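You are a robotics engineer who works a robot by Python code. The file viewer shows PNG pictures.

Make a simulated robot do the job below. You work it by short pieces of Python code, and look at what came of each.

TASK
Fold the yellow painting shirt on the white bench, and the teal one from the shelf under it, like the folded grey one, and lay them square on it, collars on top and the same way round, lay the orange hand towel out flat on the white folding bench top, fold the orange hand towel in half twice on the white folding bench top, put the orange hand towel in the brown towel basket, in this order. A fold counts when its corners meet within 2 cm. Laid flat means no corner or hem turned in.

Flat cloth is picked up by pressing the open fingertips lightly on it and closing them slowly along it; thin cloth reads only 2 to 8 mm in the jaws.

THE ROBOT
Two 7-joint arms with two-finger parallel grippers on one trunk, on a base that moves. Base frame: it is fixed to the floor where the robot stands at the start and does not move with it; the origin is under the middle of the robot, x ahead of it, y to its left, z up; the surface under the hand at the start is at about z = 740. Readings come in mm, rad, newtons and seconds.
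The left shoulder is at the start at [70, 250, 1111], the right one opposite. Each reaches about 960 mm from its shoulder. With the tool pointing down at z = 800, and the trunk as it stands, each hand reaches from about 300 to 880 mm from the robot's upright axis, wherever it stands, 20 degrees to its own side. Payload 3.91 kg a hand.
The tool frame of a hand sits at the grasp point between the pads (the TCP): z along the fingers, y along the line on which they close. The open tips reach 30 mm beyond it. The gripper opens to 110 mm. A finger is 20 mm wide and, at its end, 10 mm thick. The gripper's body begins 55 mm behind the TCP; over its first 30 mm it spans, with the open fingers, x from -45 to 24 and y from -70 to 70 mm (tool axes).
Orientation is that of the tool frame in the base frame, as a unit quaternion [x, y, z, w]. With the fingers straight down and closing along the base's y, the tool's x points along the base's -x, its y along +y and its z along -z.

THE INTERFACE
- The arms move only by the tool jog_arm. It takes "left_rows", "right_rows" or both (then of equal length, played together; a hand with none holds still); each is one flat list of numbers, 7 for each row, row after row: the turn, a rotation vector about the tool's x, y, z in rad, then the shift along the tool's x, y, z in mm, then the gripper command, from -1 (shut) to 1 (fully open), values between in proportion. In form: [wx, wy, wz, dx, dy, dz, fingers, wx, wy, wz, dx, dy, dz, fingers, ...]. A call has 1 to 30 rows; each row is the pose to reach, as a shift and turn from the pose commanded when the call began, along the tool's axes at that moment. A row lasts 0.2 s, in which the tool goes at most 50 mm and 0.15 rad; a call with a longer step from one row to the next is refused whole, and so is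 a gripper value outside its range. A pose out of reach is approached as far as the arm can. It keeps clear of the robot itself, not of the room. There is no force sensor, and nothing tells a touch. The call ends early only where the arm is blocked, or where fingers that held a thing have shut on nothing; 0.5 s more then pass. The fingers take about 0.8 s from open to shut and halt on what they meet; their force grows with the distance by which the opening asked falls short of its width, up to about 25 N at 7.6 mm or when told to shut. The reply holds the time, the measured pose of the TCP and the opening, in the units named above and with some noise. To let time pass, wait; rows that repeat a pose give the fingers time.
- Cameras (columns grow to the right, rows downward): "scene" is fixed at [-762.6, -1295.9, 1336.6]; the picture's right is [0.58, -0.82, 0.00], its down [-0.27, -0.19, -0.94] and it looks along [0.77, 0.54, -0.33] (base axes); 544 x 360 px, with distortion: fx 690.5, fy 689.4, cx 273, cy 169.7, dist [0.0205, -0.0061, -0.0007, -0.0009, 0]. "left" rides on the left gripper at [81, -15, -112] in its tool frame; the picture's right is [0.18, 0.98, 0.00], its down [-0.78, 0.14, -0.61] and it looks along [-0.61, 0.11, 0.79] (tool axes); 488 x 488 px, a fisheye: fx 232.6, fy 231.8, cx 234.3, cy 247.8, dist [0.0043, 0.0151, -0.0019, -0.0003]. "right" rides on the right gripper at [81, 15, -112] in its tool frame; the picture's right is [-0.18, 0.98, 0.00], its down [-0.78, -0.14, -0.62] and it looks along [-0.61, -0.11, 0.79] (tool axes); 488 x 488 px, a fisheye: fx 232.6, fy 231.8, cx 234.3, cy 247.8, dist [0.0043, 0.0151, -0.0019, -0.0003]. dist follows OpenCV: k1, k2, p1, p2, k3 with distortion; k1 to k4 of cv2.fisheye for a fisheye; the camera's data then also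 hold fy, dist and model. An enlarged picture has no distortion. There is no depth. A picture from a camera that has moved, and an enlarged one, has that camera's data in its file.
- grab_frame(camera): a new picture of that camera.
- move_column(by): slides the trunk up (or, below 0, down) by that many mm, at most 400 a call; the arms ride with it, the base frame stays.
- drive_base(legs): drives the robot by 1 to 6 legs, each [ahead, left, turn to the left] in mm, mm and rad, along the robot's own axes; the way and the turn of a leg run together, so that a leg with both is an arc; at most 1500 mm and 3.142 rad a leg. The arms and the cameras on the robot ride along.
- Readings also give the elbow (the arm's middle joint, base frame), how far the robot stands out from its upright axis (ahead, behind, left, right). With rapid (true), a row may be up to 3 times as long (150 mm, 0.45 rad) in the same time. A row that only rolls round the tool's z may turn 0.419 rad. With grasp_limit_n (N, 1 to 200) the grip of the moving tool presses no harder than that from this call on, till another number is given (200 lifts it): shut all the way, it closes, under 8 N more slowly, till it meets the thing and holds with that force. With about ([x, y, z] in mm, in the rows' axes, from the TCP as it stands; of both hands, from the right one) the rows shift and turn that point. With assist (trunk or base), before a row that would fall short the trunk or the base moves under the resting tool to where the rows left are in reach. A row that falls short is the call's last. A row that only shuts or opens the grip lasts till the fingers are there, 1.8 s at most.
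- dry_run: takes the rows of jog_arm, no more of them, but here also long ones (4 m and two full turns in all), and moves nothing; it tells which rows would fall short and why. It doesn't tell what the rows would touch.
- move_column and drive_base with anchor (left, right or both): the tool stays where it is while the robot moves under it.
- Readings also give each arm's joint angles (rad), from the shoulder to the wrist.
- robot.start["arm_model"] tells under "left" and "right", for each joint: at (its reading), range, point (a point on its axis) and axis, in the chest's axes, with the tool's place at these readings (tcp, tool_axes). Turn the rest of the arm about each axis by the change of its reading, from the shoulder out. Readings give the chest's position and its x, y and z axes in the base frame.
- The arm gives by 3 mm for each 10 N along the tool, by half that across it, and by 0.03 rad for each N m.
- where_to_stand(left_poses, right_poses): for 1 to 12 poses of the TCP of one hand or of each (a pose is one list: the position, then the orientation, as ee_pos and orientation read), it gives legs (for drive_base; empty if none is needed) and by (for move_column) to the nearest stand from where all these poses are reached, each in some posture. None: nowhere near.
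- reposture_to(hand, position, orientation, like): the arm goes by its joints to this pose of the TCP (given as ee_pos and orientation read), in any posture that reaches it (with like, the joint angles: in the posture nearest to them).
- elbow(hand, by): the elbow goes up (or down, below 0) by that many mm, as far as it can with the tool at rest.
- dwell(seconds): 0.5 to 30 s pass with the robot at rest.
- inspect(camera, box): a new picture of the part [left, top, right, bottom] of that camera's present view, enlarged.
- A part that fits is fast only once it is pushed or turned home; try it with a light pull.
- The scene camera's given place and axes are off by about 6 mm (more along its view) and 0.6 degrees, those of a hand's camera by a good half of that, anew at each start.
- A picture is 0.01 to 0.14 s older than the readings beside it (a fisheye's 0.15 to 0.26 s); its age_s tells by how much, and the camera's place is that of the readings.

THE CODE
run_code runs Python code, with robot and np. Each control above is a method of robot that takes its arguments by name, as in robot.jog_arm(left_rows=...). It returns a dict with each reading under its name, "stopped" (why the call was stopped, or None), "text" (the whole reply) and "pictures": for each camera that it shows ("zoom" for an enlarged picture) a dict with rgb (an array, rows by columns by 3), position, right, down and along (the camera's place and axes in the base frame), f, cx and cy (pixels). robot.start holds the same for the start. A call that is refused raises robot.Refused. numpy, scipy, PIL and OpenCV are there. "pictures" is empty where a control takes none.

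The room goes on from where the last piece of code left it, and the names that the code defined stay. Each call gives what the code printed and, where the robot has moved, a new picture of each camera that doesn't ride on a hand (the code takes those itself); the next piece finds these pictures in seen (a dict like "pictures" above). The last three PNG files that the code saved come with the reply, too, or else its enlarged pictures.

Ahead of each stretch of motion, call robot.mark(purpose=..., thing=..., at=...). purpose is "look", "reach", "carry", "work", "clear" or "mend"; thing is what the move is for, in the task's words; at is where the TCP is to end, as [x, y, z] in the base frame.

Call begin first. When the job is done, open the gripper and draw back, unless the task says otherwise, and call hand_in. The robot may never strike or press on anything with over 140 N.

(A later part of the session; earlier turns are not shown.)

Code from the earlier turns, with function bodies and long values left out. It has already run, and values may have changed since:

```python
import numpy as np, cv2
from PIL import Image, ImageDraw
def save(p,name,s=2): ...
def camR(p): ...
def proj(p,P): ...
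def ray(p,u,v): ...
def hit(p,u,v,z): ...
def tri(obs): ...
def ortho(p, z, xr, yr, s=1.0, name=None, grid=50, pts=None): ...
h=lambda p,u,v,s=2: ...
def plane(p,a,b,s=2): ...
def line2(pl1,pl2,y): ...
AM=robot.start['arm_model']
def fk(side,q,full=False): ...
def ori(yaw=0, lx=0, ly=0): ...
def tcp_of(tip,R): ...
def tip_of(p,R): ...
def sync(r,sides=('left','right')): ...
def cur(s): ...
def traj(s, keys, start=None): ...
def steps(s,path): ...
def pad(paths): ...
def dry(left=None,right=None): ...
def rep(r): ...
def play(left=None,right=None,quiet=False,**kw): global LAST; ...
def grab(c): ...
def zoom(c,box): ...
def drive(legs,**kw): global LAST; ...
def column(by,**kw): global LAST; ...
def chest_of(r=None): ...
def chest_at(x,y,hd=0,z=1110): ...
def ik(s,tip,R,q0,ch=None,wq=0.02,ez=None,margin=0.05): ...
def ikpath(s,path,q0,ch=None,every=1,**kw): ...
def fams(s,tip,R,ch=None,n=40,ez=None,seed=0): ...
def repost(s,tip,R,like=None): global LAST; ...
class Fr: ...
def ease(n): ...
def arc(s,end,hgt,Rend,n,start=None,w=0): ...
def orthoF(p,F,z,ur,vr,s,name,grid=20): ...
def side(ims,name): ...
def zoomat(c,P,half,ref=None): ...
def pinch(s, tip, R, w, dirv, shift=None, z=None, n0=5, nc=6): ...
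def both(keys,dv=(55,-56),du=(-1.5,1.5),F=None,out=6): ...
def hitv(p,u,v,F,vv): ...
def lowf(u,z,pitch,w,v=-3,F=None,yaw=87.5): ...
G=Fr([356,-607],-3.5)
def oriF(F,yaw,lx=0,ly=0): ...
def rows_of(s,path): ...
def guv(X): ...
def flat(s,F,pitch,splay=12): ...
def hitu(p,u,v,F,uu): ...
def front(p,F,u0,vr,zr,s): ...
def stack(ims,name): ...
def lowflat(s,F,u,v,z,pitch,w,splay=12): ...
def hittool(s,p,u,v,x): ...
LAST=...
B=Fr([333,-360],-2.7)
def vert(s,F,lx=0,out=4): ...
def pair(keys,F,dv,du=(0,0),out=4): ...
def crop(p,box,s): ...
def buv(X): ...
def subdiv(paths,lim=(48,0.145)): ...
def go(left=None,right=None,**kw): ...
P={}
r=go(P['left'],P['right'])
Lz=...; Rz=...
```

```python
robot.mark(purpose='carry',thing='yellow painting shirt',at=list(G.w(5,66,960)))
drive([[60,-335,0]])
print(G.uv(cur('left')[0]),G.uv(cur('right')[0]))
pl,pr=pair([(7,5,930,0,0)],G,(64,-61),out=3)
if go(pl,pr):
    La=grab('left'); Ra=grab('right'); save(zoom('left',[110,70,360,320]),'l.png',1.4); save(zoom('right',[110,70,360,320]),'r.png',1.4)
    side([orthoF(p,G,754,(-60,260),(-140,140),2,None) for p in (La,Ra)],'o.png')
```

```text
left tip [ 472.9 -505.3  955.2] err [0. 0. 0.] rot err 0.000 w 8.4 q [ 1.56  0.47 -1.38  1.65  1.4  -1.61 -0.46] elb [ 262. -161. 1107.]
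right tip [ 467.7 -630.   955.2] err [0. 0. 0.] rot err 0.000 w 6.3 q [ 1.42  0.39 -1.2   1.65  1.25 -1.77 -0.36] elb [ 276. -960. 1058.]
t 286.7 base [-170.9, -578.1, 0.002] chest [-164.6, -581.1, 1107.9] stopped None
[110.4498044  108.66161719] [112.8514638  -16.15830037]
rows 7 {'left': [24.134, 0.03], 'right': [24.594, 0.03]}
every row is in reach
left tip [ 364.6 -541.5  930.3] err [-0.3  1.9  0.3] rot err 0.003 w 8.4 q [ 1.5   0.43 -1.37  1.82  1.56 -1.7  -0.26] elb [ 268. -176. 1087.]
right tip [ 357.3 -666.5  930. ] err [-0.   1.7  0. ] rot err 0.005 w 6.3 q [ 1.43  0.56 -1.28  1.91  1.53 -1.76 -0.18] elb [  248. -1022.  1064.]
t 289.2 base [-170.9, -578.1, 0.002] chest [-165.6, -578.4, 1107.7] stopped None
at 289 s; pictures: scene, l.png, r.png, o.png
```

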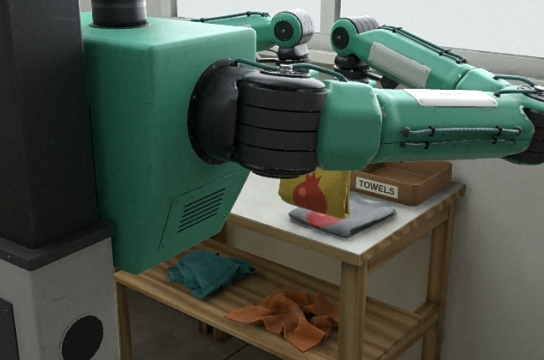

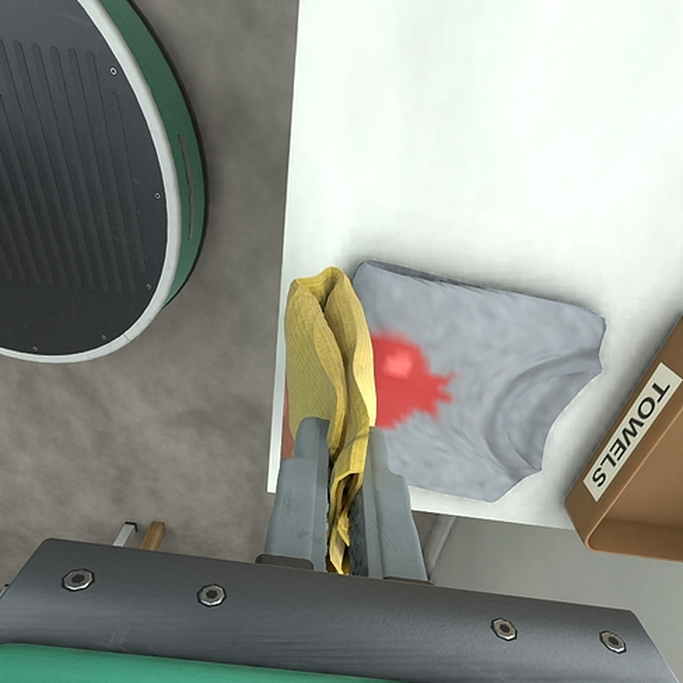

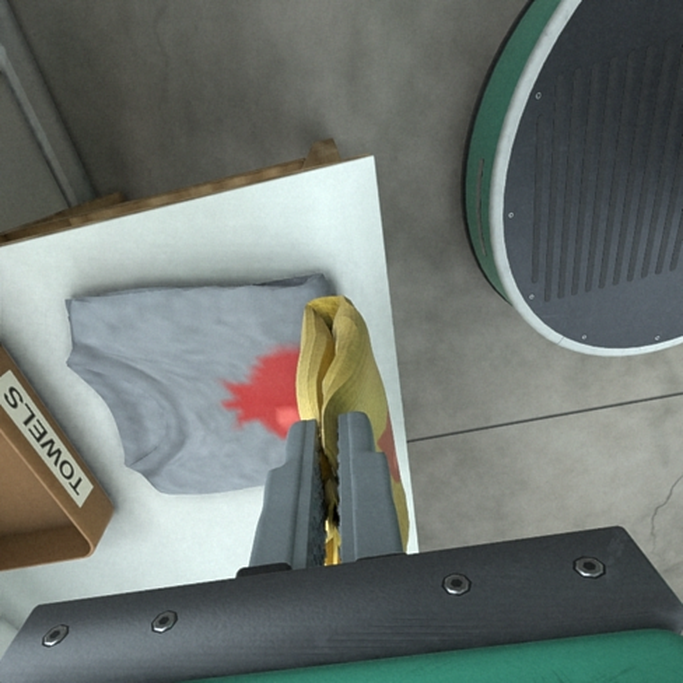

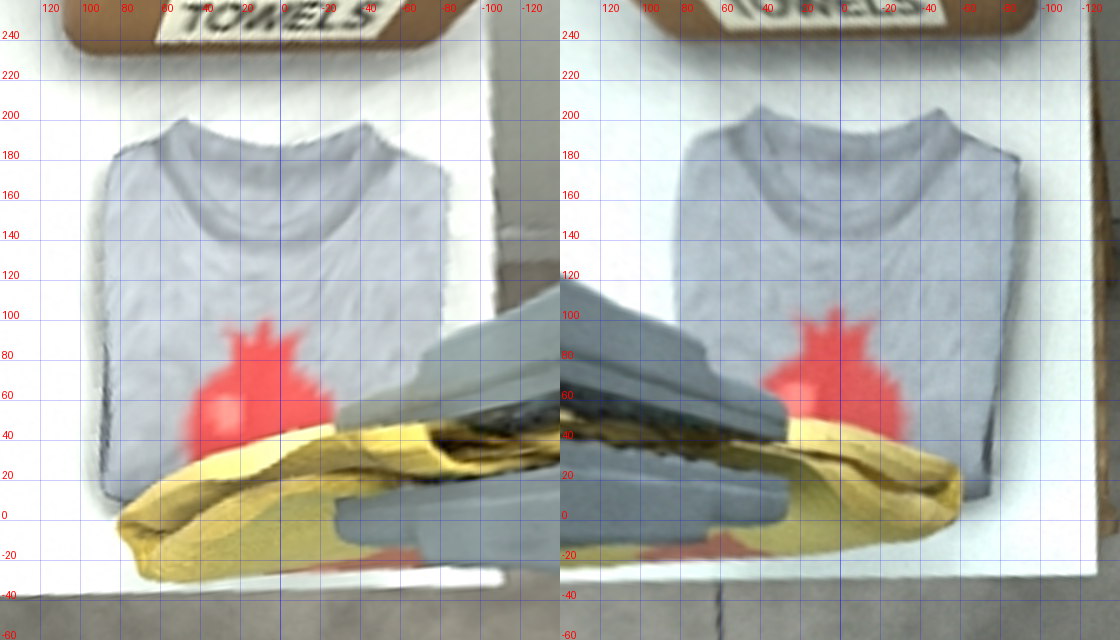

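```python
robot.mark(purpose='carry',thing='yellow painting shirt',at=list(G.w(168,63,810)))
pl,pr=pair([(3,14,898,4,0),(3,62,884,14,0),(3,108,848,24,0),(3,138,810,30,0),(3,152,786,32,0)],G,(63,-62),du=(1,-1),out=3)
if go(pl,pr):
    La=grab('left'); Ra=grab('right'); save(zoom('left',[60,70,330,340]),'l.png',1.6); save(zoom('right',[140,70,410,340]),'r.png',1.6); save(zoom('scene',[275,150,410,245]),'s.png')
```

```text
rows 15 {'left': [22.306, 0.058], 'right': [22.306, 0.058]}
every row is in reach
left tip [ 514.9 -552.7  786.9] err [2.3 0.8 0.9] rot err 0.008 w 8.4 q [ 1.39 -0.27 -1.53  0.04  1.67 -1.92 -1.3 ] elb [ 273. -453. 1042.]
right tip [ 503.4 -675.6  786.4] err [0.4 2.5 0.4] rot err 0.001 w 6.3 q [ 1.34  0.15 -1.42  0.7   1.7  -1.89 -0.92] elb [ 289. -868. 1019.]
t 292.8 base [-170.9, -578.1, 0.002] chest [-164.4, -578.4, 1107.8] stopped None
at 293 s; pictures: scene, l.png, r.png, s.png
```

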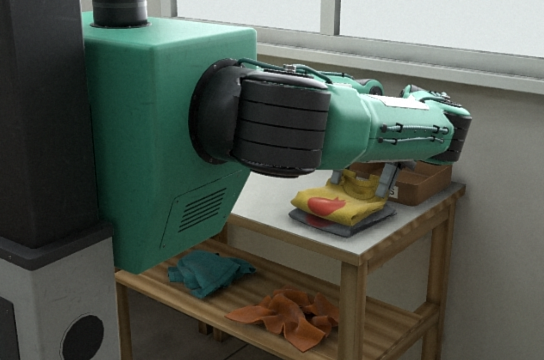

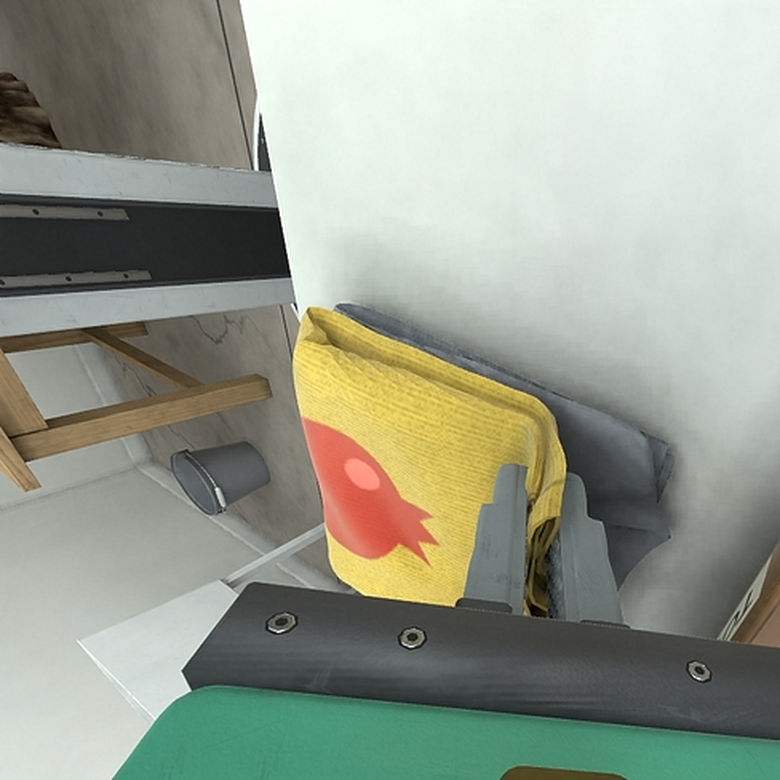

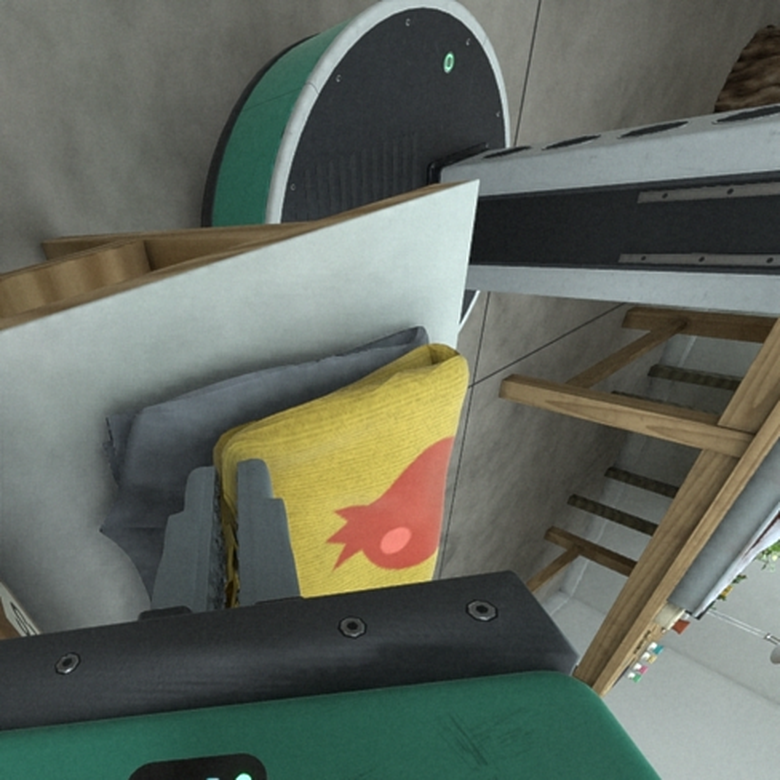

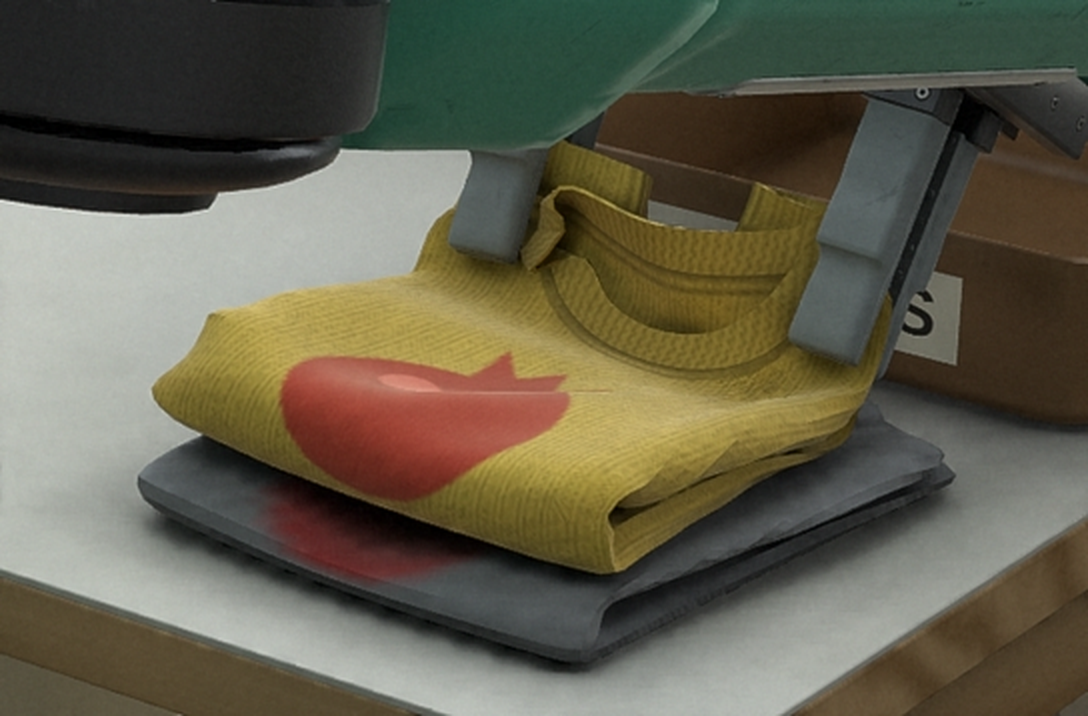

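```python
Lz=zoom('left',[60,70,330,340]); Rz=zoom('right',[140,70,410,340]); Sz=zoom('scene',[275,150,410,245])
for nm,o in dict(yR=[h(Rz,445,348,1.6),h(Sz,612,540)],gR=[h(Rz,424,330,1.6),h(Sz,598,630)],yL=[h(Lz,308,312,1.6),h(Sz,158,392)],gL=[h(Lz,338,305,1.6),h(Sz,140,485)]).items():
    X,e=tri(o); print(nm,guv(X),e)
```

```text
yR [ 27. -74. 771.] [3.9, 3.9]
gR [ 17. -76. 749.] [4.5, 4.5]
yL [ 24.  82. 775.] [6.7, 6.7]
gL [ 12.  79. 750.] [6.6, 6.6]
at 293 s; pictures: 403_zoom.png, 404_zoom.png, 405_zoom.png
```

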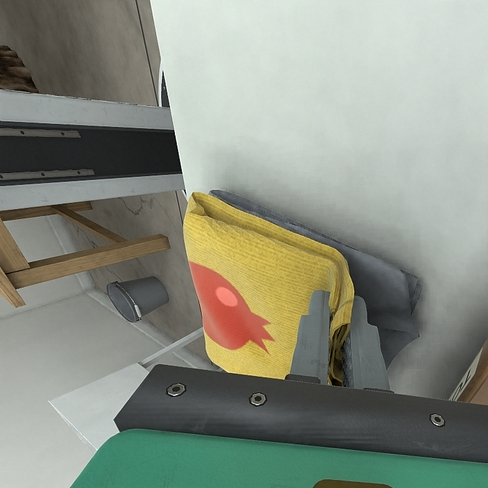

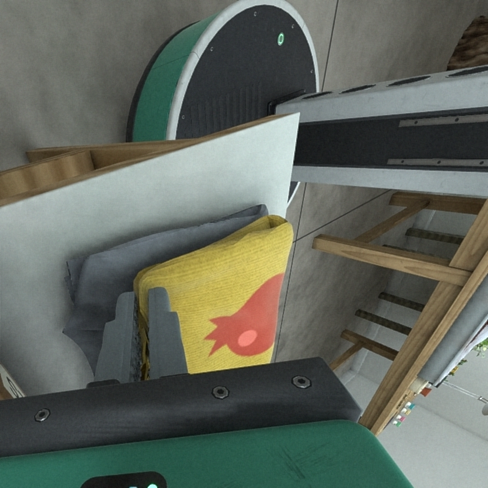

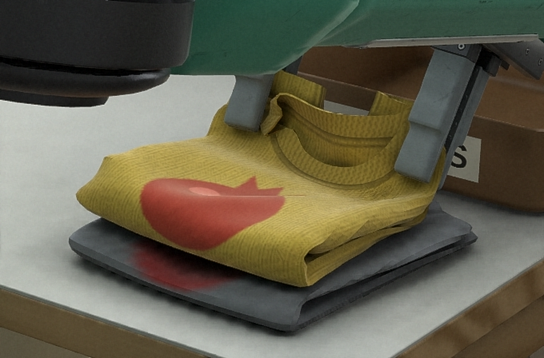

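```python
robot.mark(purpose='clear',thing='yellow painting shirt',at=list(G.w(120,110,900)))
P={}
for s,v,sg in (('left',62,1),('right',-62,-1)):
    P[s]=traj(s,[(2,G.w(146,v,780),vert(s,G,24,3),0),(3,G.w(158,v,781),vert(s,G,6,4),40),(3,G.w(188,v-sg*8,781),vert(s,G,-8,5),40),(2,G.w(202,v-sg*10,779),vert(s,G,-8,6),14),(3,G.w(195,v,825),vert(s,G,-8,6),20),(5,G.w(110,v+sg*50,880),vert(s,G,-5,6),40)])
if go(P['left'],P['right']):
    La=grab('left'); Ra=grab('right'); Sz=zoom('scene',[275,150,410,245]); save(Sz,'s.png')
    Lz=zoomat('left',G.w(110,20,775),80); Rz=zoomat('right',G.w(110,-20,775),80); side([Image.fromarray(p['rgb']).resize((680,680),Image.LANCZOS) for p in (Lz,Rz)],'h.png')
    side([orthoF(p,G,775,(-40,260),(-140,140),2,None) for p in (La,Ra)],'o.png')
```

```text
rows 18 {'left': [30.542, 0.105], 'right': [30.541, 0.105]}
every row is in reach
left tip [ 470.1 -499.3  881.4] err [-2.5  2.7  1.4] rot err 0.011 w 40.2 q [ 1.46  0.49 -1.44  1.6   1.45 -1.51 -0.54] elb [ 258. -155. 1073.]
right tip [ 459.1 -723.3  881. ] err [0.1 2.2 1. ] rot err 0.007 w 40.5 q [ 1.44  0.65 -1.4   1.7   1.44 -1.54 -0.47] elb [  230. -1052.  1068.]
t 297.2 base [-170.9, -578.1, 0.002] chest [-165.3, -578.6, 1108.5] stopped None
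at 297 s; pictures: scene, s.png, h.png, o.png
```

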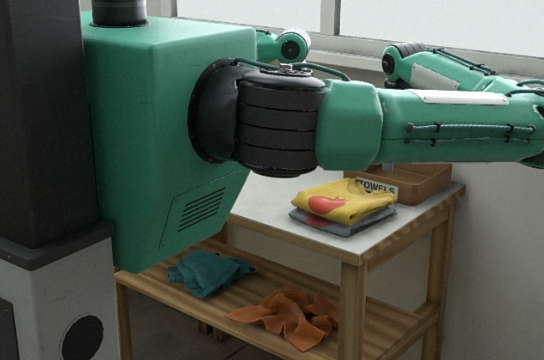

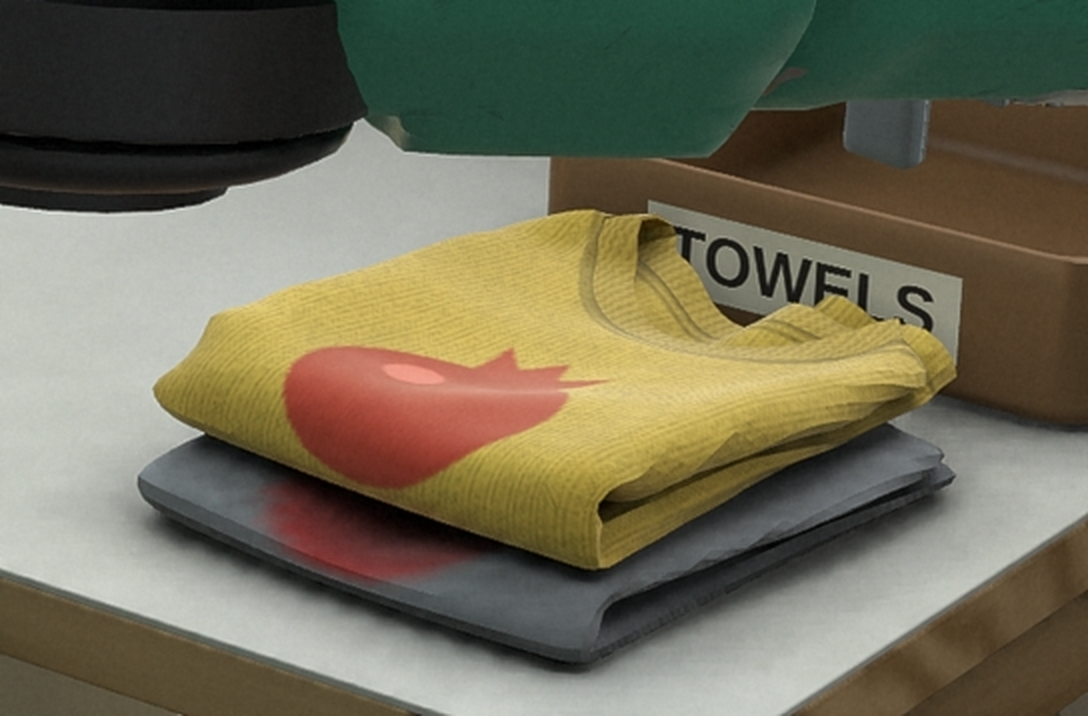

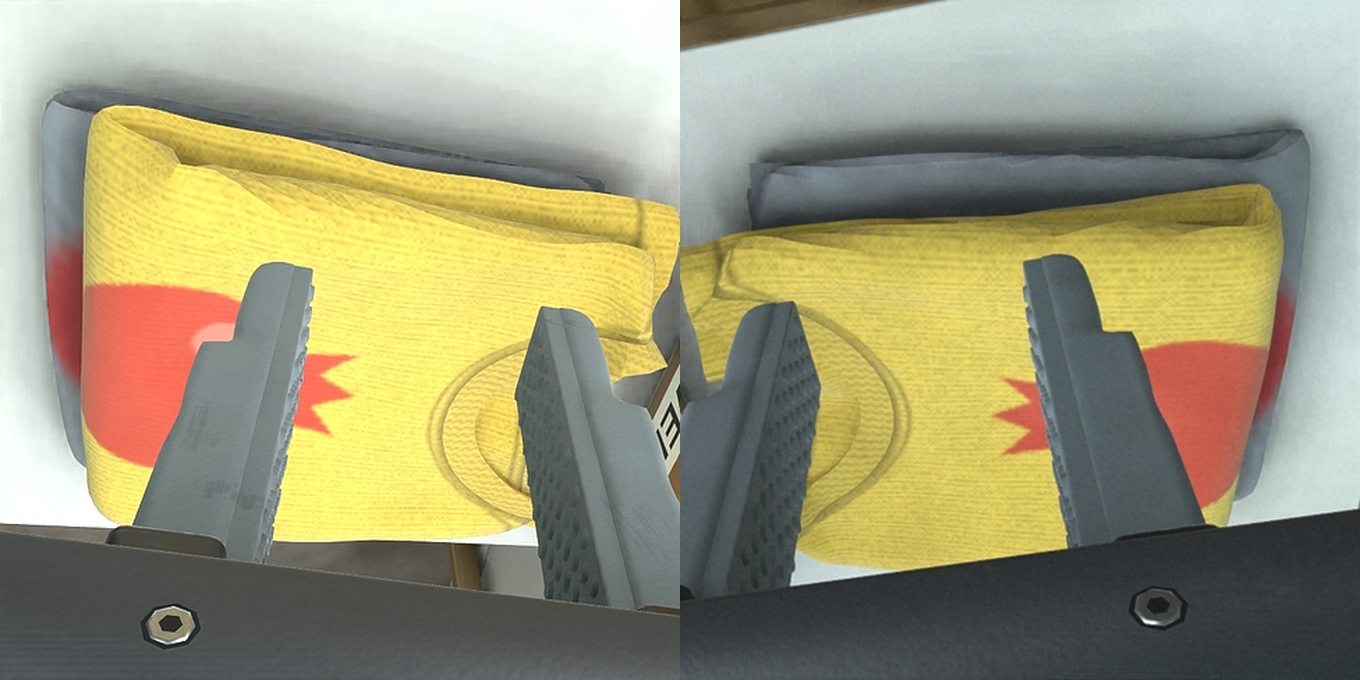

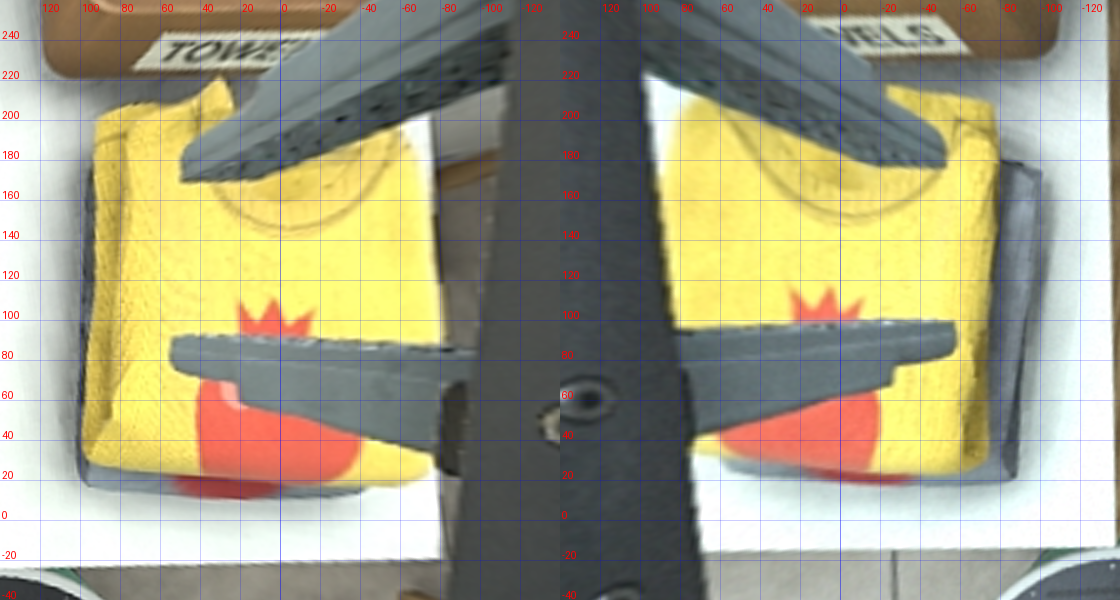

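```python
print(LAST['text'] if isinstance(LAST,dict) and 'text' in LAST else LAST)
p=grab('scene'); save(p,'s.png')
```

```text
time: 297.2
left_ee_pos: [467.4, -495.8, 911.1]
left_orientation: [0.726, 0.684, -0.007, 0.073]
left_grip_width: 40.2
left_joint angles: [1.464, 0.49, -1.438, 1.599, 1.447, -1.508, -0.538]
left_elbow: [258.2, -154.8, 1072.9]
right_ee_pos: [456.2, -726.1, 910.7]
right_orientation: [-0.683, 0.727, 0.001, 0.067]
right_grip_width: 40.5
right_joint angles: [1.436, 0.649, -1.403, 1.7, 1.435, -1.536, -0.468]
right_elbow: [230.0, -1052.0, 1067.8]
left joints allow a turn about the tool's z of: [2.443, -3.491]
right joints allow a turn about the tool's z of: [3.491, -2.443]
trunk travel left (down, up): [-543.0, 397.0]
robot x, y, heading: [-170.9, -578.1, 0.002]
stands out: [690.0, 290.0, 490.0, 550.0]
chest position: [-165.3, -578.6, 1108.5]
chest axes: [[1.0, 0.0051, -0.0046], [-0.0051, 1.0, 0.0003], [0.0046, -0.0003, 1.0]]
at 297 s; pictures: s.png
```

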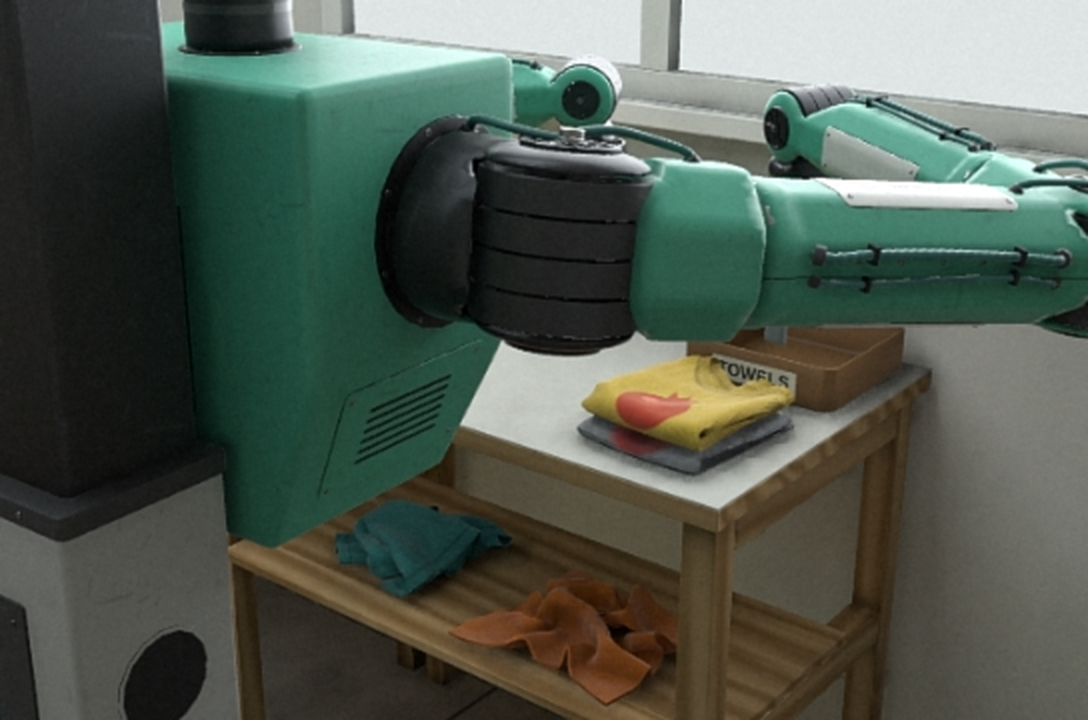

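```python
z1=zoom('scene',[160,235,265,305]); save(z1,'z1.png')
z2=zoom('scene',[220,280,345,358]); save(z2,'z2.png')
print(z1['rgb'].shape, z2['rgb'].shape)
import inspect as _i
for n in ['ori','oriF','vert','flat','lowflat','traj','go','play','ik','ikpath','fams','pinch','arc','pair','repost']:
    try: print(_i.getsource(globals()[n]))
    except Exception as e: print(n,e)
```

```text
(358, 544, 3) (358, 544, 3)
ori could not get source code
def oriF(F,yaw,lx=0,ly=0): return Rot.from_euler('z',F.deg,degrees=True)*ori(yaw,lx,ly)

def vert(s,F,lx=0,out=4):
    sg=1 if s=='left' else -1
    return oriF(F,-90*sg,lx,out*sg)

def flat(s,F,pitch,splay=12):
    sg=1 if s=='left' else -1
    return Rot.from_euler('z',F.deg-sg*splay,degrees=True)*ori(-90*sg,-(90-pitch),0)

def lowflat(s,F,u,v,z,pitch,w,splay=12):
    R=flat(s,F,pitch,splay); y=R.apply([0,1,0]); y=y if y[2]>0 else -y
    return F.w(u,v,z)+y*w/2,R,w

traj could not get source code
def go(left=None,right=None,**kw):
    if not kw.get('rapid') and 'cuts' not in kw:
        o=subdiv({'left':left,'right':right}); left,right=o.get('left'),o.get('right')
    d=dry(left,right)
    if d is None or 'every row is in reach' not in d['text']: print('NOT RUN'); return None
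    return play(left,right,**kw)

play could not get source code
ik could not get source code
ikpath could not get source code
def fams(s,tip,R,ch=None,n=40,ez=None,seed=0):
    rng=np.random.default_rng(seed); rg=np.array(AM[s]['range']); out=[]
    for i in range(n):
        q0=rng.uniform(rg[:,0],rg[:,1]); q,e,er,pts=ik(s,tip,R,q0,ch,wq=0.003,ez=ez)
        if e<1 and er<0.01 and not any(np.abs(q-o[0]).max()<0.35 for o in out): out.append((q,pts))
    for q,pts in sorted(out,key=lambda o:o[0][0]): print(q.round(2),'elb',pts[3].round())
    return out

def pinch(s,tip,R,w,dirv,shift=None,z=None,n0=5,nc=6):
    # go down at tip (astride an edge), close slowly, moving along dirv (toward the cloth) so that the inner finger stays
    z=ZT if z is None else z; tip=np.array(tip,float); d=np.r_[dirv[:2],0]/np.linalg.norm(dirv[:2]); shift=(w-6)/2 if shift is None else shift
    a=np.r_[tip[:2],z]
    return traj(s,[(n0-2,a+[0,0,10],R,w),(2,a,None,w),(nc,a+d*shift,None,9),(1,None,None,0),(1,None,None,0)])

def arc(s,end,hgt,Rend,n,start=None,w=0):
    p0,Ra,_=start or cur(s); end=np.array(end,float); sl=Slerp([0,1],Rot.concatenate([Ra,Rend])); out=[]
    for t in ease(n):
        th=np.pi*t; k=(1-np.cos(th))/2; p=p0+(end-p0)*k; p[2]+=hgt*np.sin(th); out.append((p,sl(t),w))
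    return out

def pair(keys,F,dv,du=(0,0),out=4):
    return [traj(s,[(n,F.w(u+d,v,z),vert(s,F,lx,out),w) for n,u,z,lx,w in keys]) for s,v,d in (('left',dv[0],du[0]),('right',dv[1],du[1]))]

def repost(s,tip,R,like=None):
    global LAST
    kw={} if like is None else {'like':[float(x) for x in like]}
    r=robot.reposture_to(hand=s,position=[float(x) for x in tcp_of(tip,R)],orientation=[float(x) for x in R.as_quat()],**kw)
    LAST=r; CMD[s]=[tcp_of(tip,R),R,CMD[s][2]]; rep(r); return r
at 297 s; pictures: z1.png, z2.png
```

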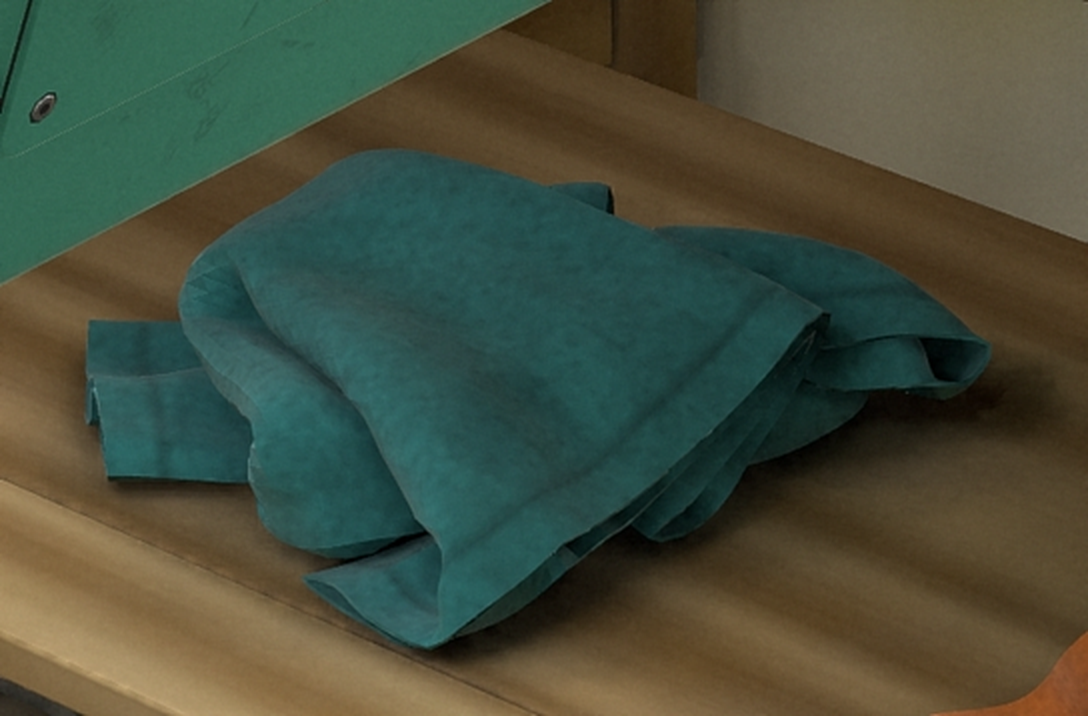

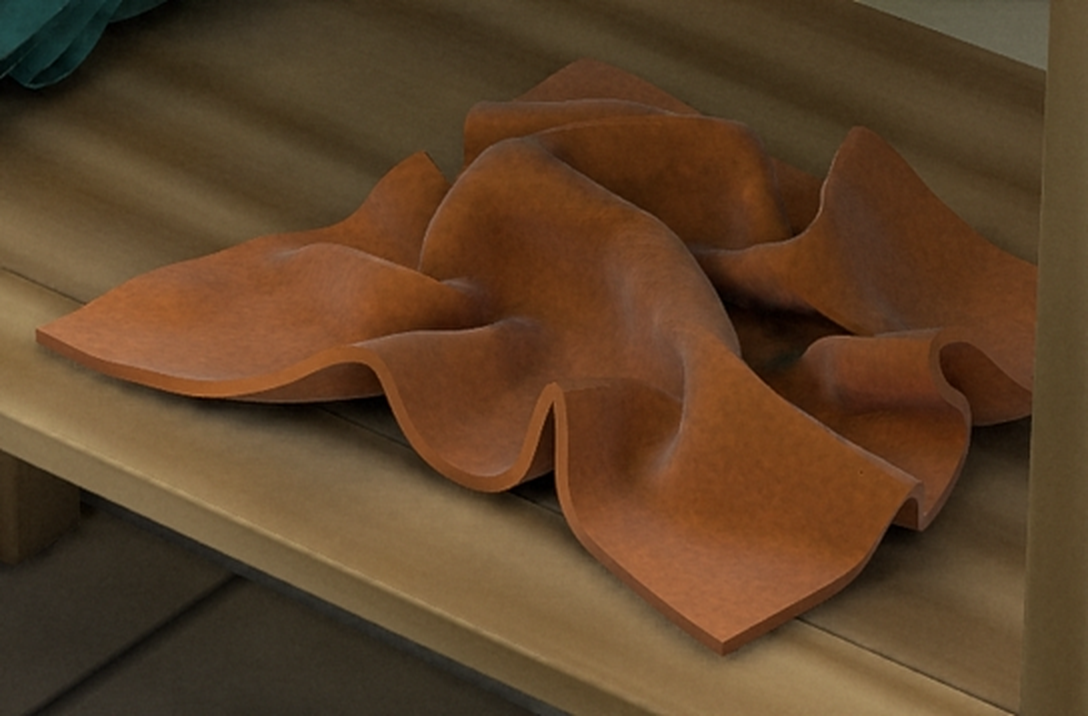

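```python
for nm,(u,v) in dict(tipfront=(305,578),hemcorner=(435,648),hemfar=(825,318),cuffL1=(88,322),cuffL2=(108,478),cuffR=(990,345),top=(390,150),neck=(660,540),shelfedge1=(0,565),shelfedge2=(330,716)).items():
    print(nm,[buv(hit(z1,u/2,v/2,z)).round() for z in (428,450,480)])
for nm,(u,v) in dict(c1=(37,335),c2=(722,650),c3=(585,60),edge1=(0,410),edge2=(640,716)).items():
    print(nm,[buv(hit(z2,u/2,v/2,z)).round() for z in (428,450,480)])
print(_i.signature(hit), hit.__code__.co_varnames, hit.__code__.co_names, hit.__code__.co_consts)
z3=zoom('scene',[90,170,480,360]); save(z3,'z3.png')
print(z3['rgb'].shape)
```

```text
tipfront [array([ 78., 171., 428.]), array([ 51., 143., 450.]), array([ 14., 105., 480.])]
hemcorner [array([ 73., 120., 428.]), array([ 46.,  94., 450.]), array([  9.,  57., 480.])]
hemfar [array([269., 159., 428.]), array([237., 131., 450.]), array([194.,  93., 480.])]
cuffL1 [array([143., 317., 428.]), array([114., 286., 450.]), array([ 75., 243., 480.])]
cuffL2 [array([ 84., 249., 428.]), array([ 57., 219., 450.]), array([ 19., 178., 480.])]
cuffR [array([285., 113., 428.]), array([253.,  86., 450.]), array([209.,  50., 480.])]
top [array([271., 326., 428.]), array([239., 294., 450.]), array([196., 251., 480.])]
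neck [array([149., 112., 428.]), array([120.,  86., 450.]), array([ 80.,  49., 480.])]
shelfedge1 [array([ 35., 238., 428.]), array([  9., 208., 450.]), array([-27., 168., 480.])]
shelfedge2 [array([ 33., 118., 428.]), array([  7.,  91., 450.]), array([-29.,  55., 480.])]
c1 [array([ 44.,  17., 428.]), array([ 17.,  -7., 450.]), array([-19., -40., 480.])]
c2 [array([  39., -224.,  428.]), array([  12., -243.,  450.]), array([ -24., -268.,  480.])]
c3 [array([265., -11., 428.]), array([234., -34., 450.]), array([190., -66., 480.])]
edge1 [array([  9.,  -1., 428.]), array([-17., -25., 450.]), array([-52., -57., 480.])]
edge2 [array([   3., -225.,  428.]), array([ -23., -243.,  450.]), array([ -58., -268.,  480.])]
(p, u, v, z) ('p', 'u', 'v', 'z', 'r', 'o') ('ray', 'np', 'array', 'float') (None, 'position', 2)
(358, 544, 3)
at 297 s; pictures: z3.png
```

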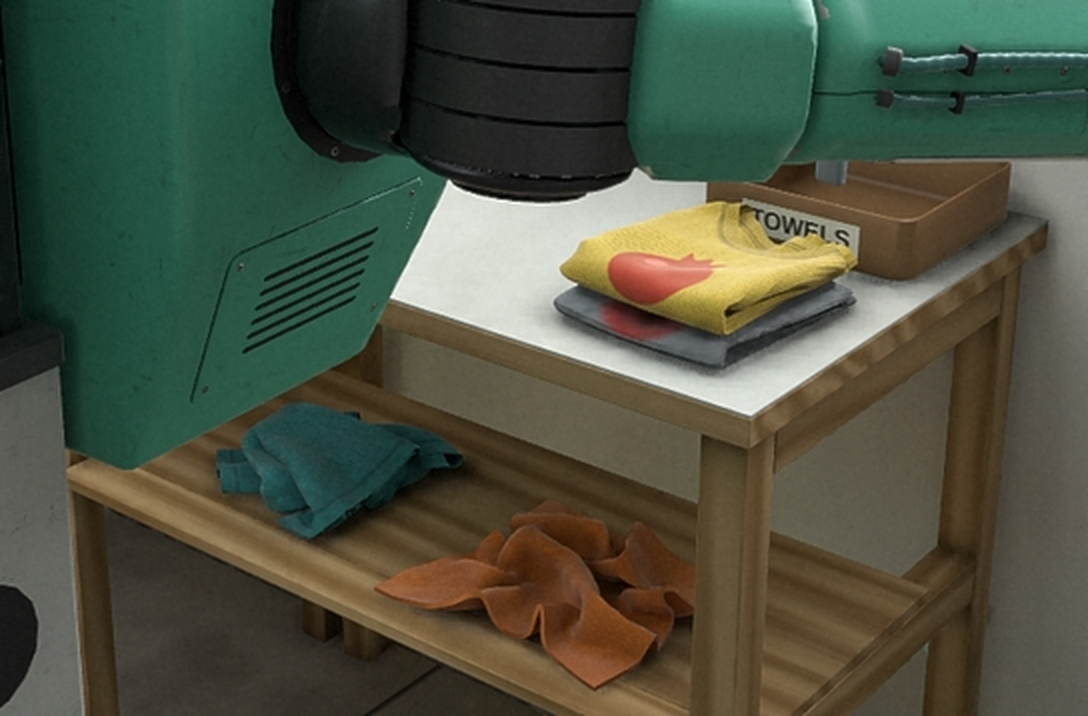

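```python
robot.mark(purpose='reach',thing='teal shirt',at=[385,-215,470])
r=drive([[-70,343,0]])
print(cur('left')[0].round(),cur('right')[0].round())
L=traj('left',[(5,B.w(-90,260,850),flat('left',B,70,8),50),(4,B.w(-110,290,760),flat('left',B,50,12),60)])
Rr=traj('right',[(5,B.w(-90,-20,850),flat('right',B,70,8),50),(4,B.w(-110,-10,760),flat('right',B,50,12),60)])
d=dry(L,Rr)
for s,pth in (('left',L),('right',Rr)):
    o=ikpath(s,pth,np.array(LAST[s+'_joint angles']),every=2)
```

```text
left tip [ 397.6 -155.9  882. ] err [0. 0. 0.] rot err 0.000 w 40.2 q [ 1.47  0.49 -1.44  1.6   1.45 -1.51 -0.54] elb [ 186.  187. 1073.]
right tip [ 386.3 -380.3  881.2] err [0. 0. 0.] rot err 0.000 w 40.5 q [ 1.44  0.65 -1.4   1.7   1.44 -1.54 -0.47] elb [ 158. -709. 1067.]
t 299.9 base [-240.7, -236.0, 0.011] chest [-237.9, -234.9, 1108.6] stopped None
[ 398. -156.  882.] [ 386. -380.  881.]
rows 9 {'left': [45.003, 0.089], 'right': [42.824, 0.089]}
every row is in reach
0 [ 384. -151.  880.] [ 1.46  0.51 -1.45  1.67  1.4  -1.5  -0.51] e 0.0 0.000 elb [ 183.  199. 1072.] wr [ 354. -129. 1097.]
2 [ 311. -124.  869.] [ 1.44  0.66 -1.49  2.    1.26 -1.48 -0.37] e 0.0 0.000 elb [ 152.  248. 1066.] wr [ 259. -106. 1082.]
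4 [255. -96. 850.] [ 1.4   0.77 -1.54  2.24  1.08 -1.48 -0.28] e 0.0 0.000 elb [ 122.  284. 1057.] wr [ 181.  -82. 1057.]
6 [242. -76. 800.] [ 1.26  0.88 -1.64  2.35  0.71 -1.35 -0.23] e 0.0 0.000 elb [  83.  314. 1024.] wr [135. -51. 990.]
8 [237. -65. 760.] [ 1.12  0.95 -1.71  2.36  0.32 -1.23 -0.17] e 0.0 0.000 elb [ 49. 332. 995.] wr [100. -29. 929.]
0 [ 373. -380.  880.] [ 1.43  0.67 -1.41  1.77  1.39 -1.52 -0.45] e 0.0 0.000 elb [ 153. -716. 1067.] wr [ 341. -398. 1097.]
2 [ 299. -378.  868.] [ 1.4   0.76 -1.45  2.07  1.24 -1.52 -0.29] e 0.0 0.000 elb [ 131. -742. 1061.] wr [ 246. -390. 1081.]
4 [ 242. -376.  850.] [ 1.36  0.79 -1.51  2.29  1.06 -1.54 -0.16] e 0.0 0.000 elb [ 122. -750. 1049.] wr [ 167. -383. 1057.]
6 [ 228. -370.  800.] [ 1.23  0.8  -1.63  2.37  0.67 -1.48 -0.07] e 0.0 0.000 elb [ 108. -754. 1012.] wr [ 119. -384.  991.]
8 [ 223. -365.  760.] [ 1.11  0.8  -1.74  2.38  0.28 -1.43 -0.01] e 0.0 0.000 elb [  91. -755.  976.] wr [  83. -388.  929.]
at 300 s; pictures: scene
```

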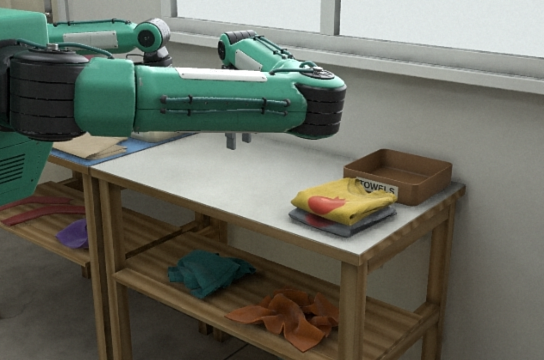

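```python
print(AM['right']['range'])
r=go(L,Rr)
pl=grab('left'); pr=grab('right'); side([pl['rgb'],pr['rgb']],'lr.png')
P=B.w(150,180,450)
zl=zoomat('left',P,75); zr=zoomat('right',P,75); save(zl,'zl.png'); save(zr,'zr.png')
```

```text
[[-1.15192, 2.96706], [-0.40143, 2.56563], [-2.56563, 2.56563], [0.03491, 2.51327], [-2.86234, 2.86234], [-2.00713, 2.00713], [-3.00197, 3.00197]]
rows 9 {'left': [45.003, 0.089], 'right': [42.824, 0.089]}
every row is in reach
left tip [236.3 -65.7 759.6] err [-0.5 -0.6 -0.4] rot err 0.002 w 60.0 q [ 1.11  0.96 -1.71  2.37  0.31 -1.23 -0.17] elb [ 45. 331. 996.]
right tip [ 222.6 -365.3  760.4] err [-0.1 -0.5  0.4] rot err 0.003 w 60.6 q [ 1.11  0.8  -1.74  2.38  0.29 -1.44 -0.  ] elb [  92. -756.  976.]
t 302.5 base [-240.7, -236.1, 0.011] chest [-239.2, -234.9, 1108.4] stopped None
Traceback (most recent call last):
  File "code101", line 3, in <module>
    pl=grab('left'); pr=grab('right'); side([pl['rgb'],pr['rgb']],'lr.png')
                                       ~~~~^^^^^^^^^^^^^^^^^^^^^^^^^^^^^^^^
  File "code17", line 14, in side
    W=sum(i.size[0] for i in ims); H=max(i.size[1] for i in ims); O=Image.new('RGB',(W,H)); x=0
  File "code17", line 14, in <genexpr>
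    W=sum(i.size[0] for i in ims); H=max(i.size[1] for i in ims); O=Image.new('RGB',(W,H)); x=0
          ~~~~~~^^^
TypeError: 'int' object is not subscriptable
at 302 s; pictures: scene
```

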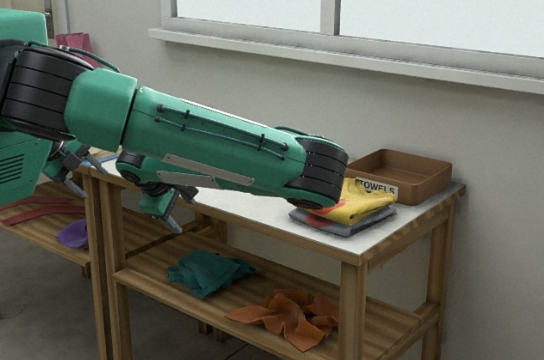

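```python
from PIL import Image
def im(p,s=1):
    a=Image.fromarray(np.asarray(p['rgb']).astype('uint8')); return a.resize((int(a.size[0]*s),int(a.size[1]*s)),Image.LANCZOS) if s!=1 else a
side([im(pl,1.5),im(pr,1.5)],'lr.png')
P=B.w(150,180,450)
zl=zoomat('left',P,75); zr=zoomat('right',P,75); save(zl,'zl.png'); save(zr,'zr.png')
```

```text
at 302 s; pictures: lr.png, zl.png, zr.png
```

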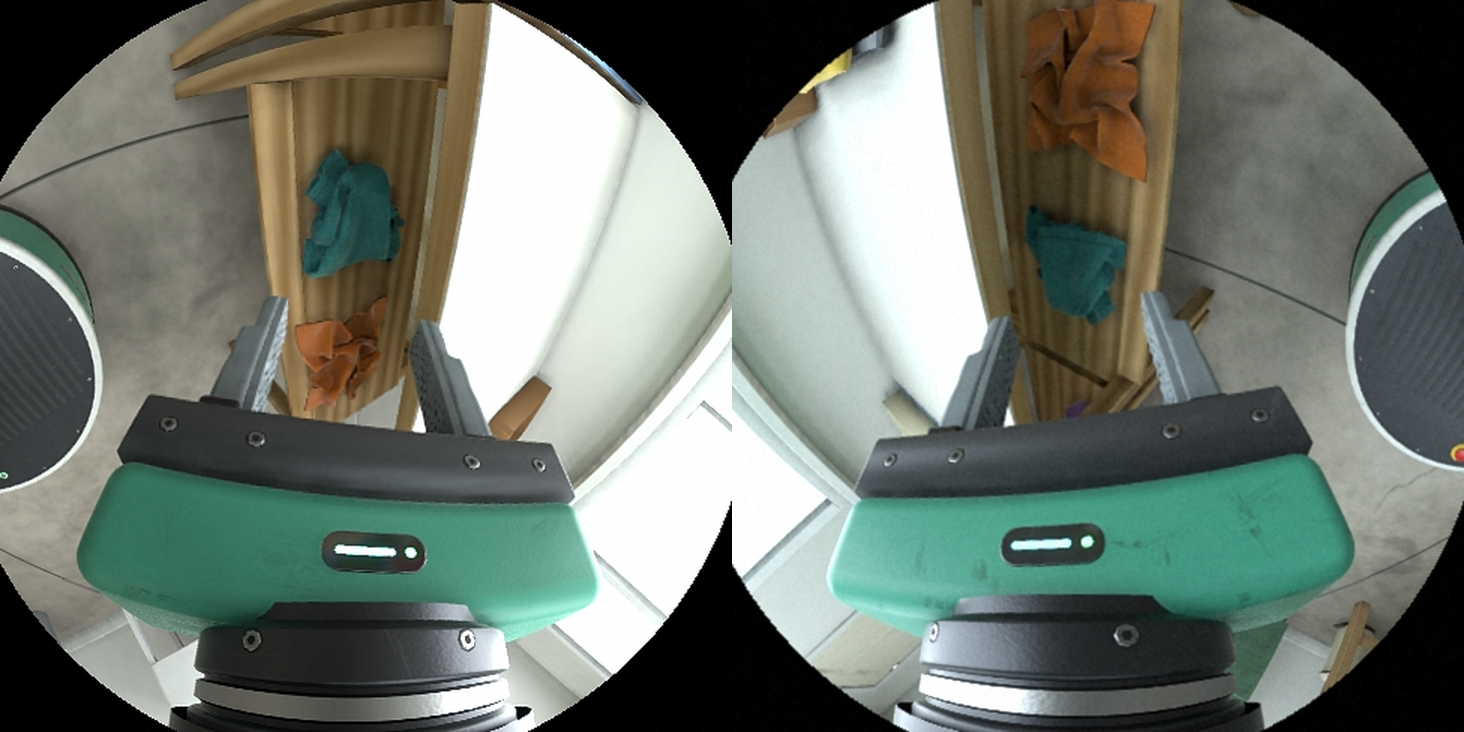

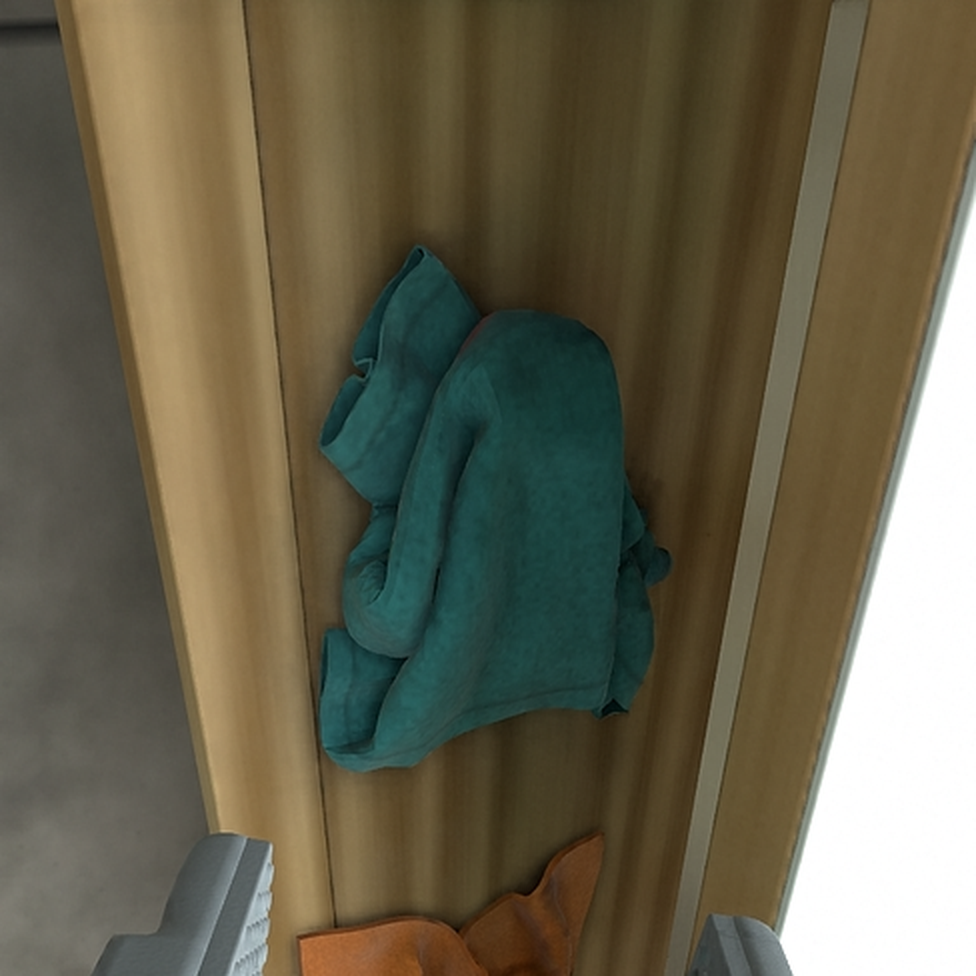

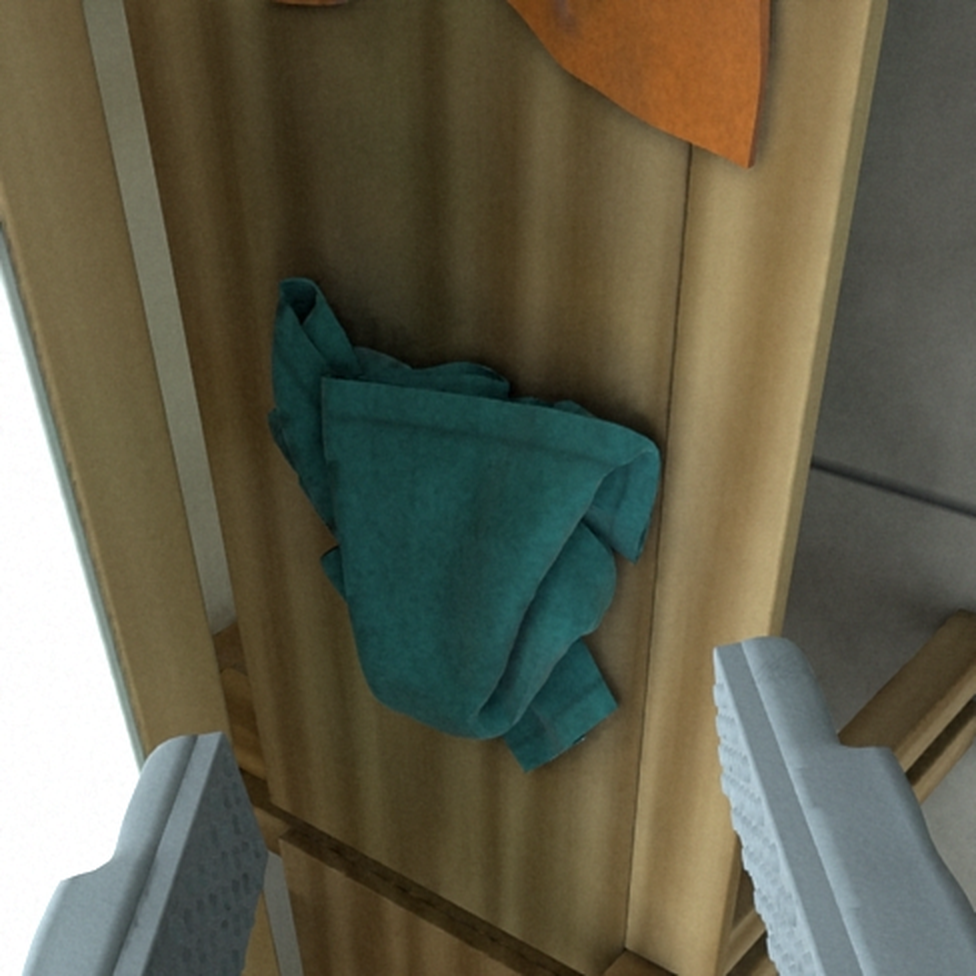

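```python
Xa,e=(lambda o:(o,None))(tri([h(zl,330,630),h(zr,636,562),h(z1,305,578)])); print('near tip',Xa)
Xb=tri([h(zr,323,378),h(z1,827,316)]); print('far',Xb)
a=zoomat('left',B.w(130,290,455),28); b=zoomat('left',B.w(70,140,440),28); c=zoomat('right',B.w(70,140,440),28); d=zoomat('right',B.w(230,120,460),28)
side([im(a,1.5),im(b,1.5)],'a.png'); side([im(c,1.5),im(d,1.5)],'b.png')
```

```text
near tip (array([ 417.78801387, -195.32863177,  432.04721859]), [3.1, 5.2, 2.2])
far (array([ 571.72724544, -249.56757289,  458.94970245]), [5.0, 5.0])
at 302 s; pictures: a.png, b.png
```

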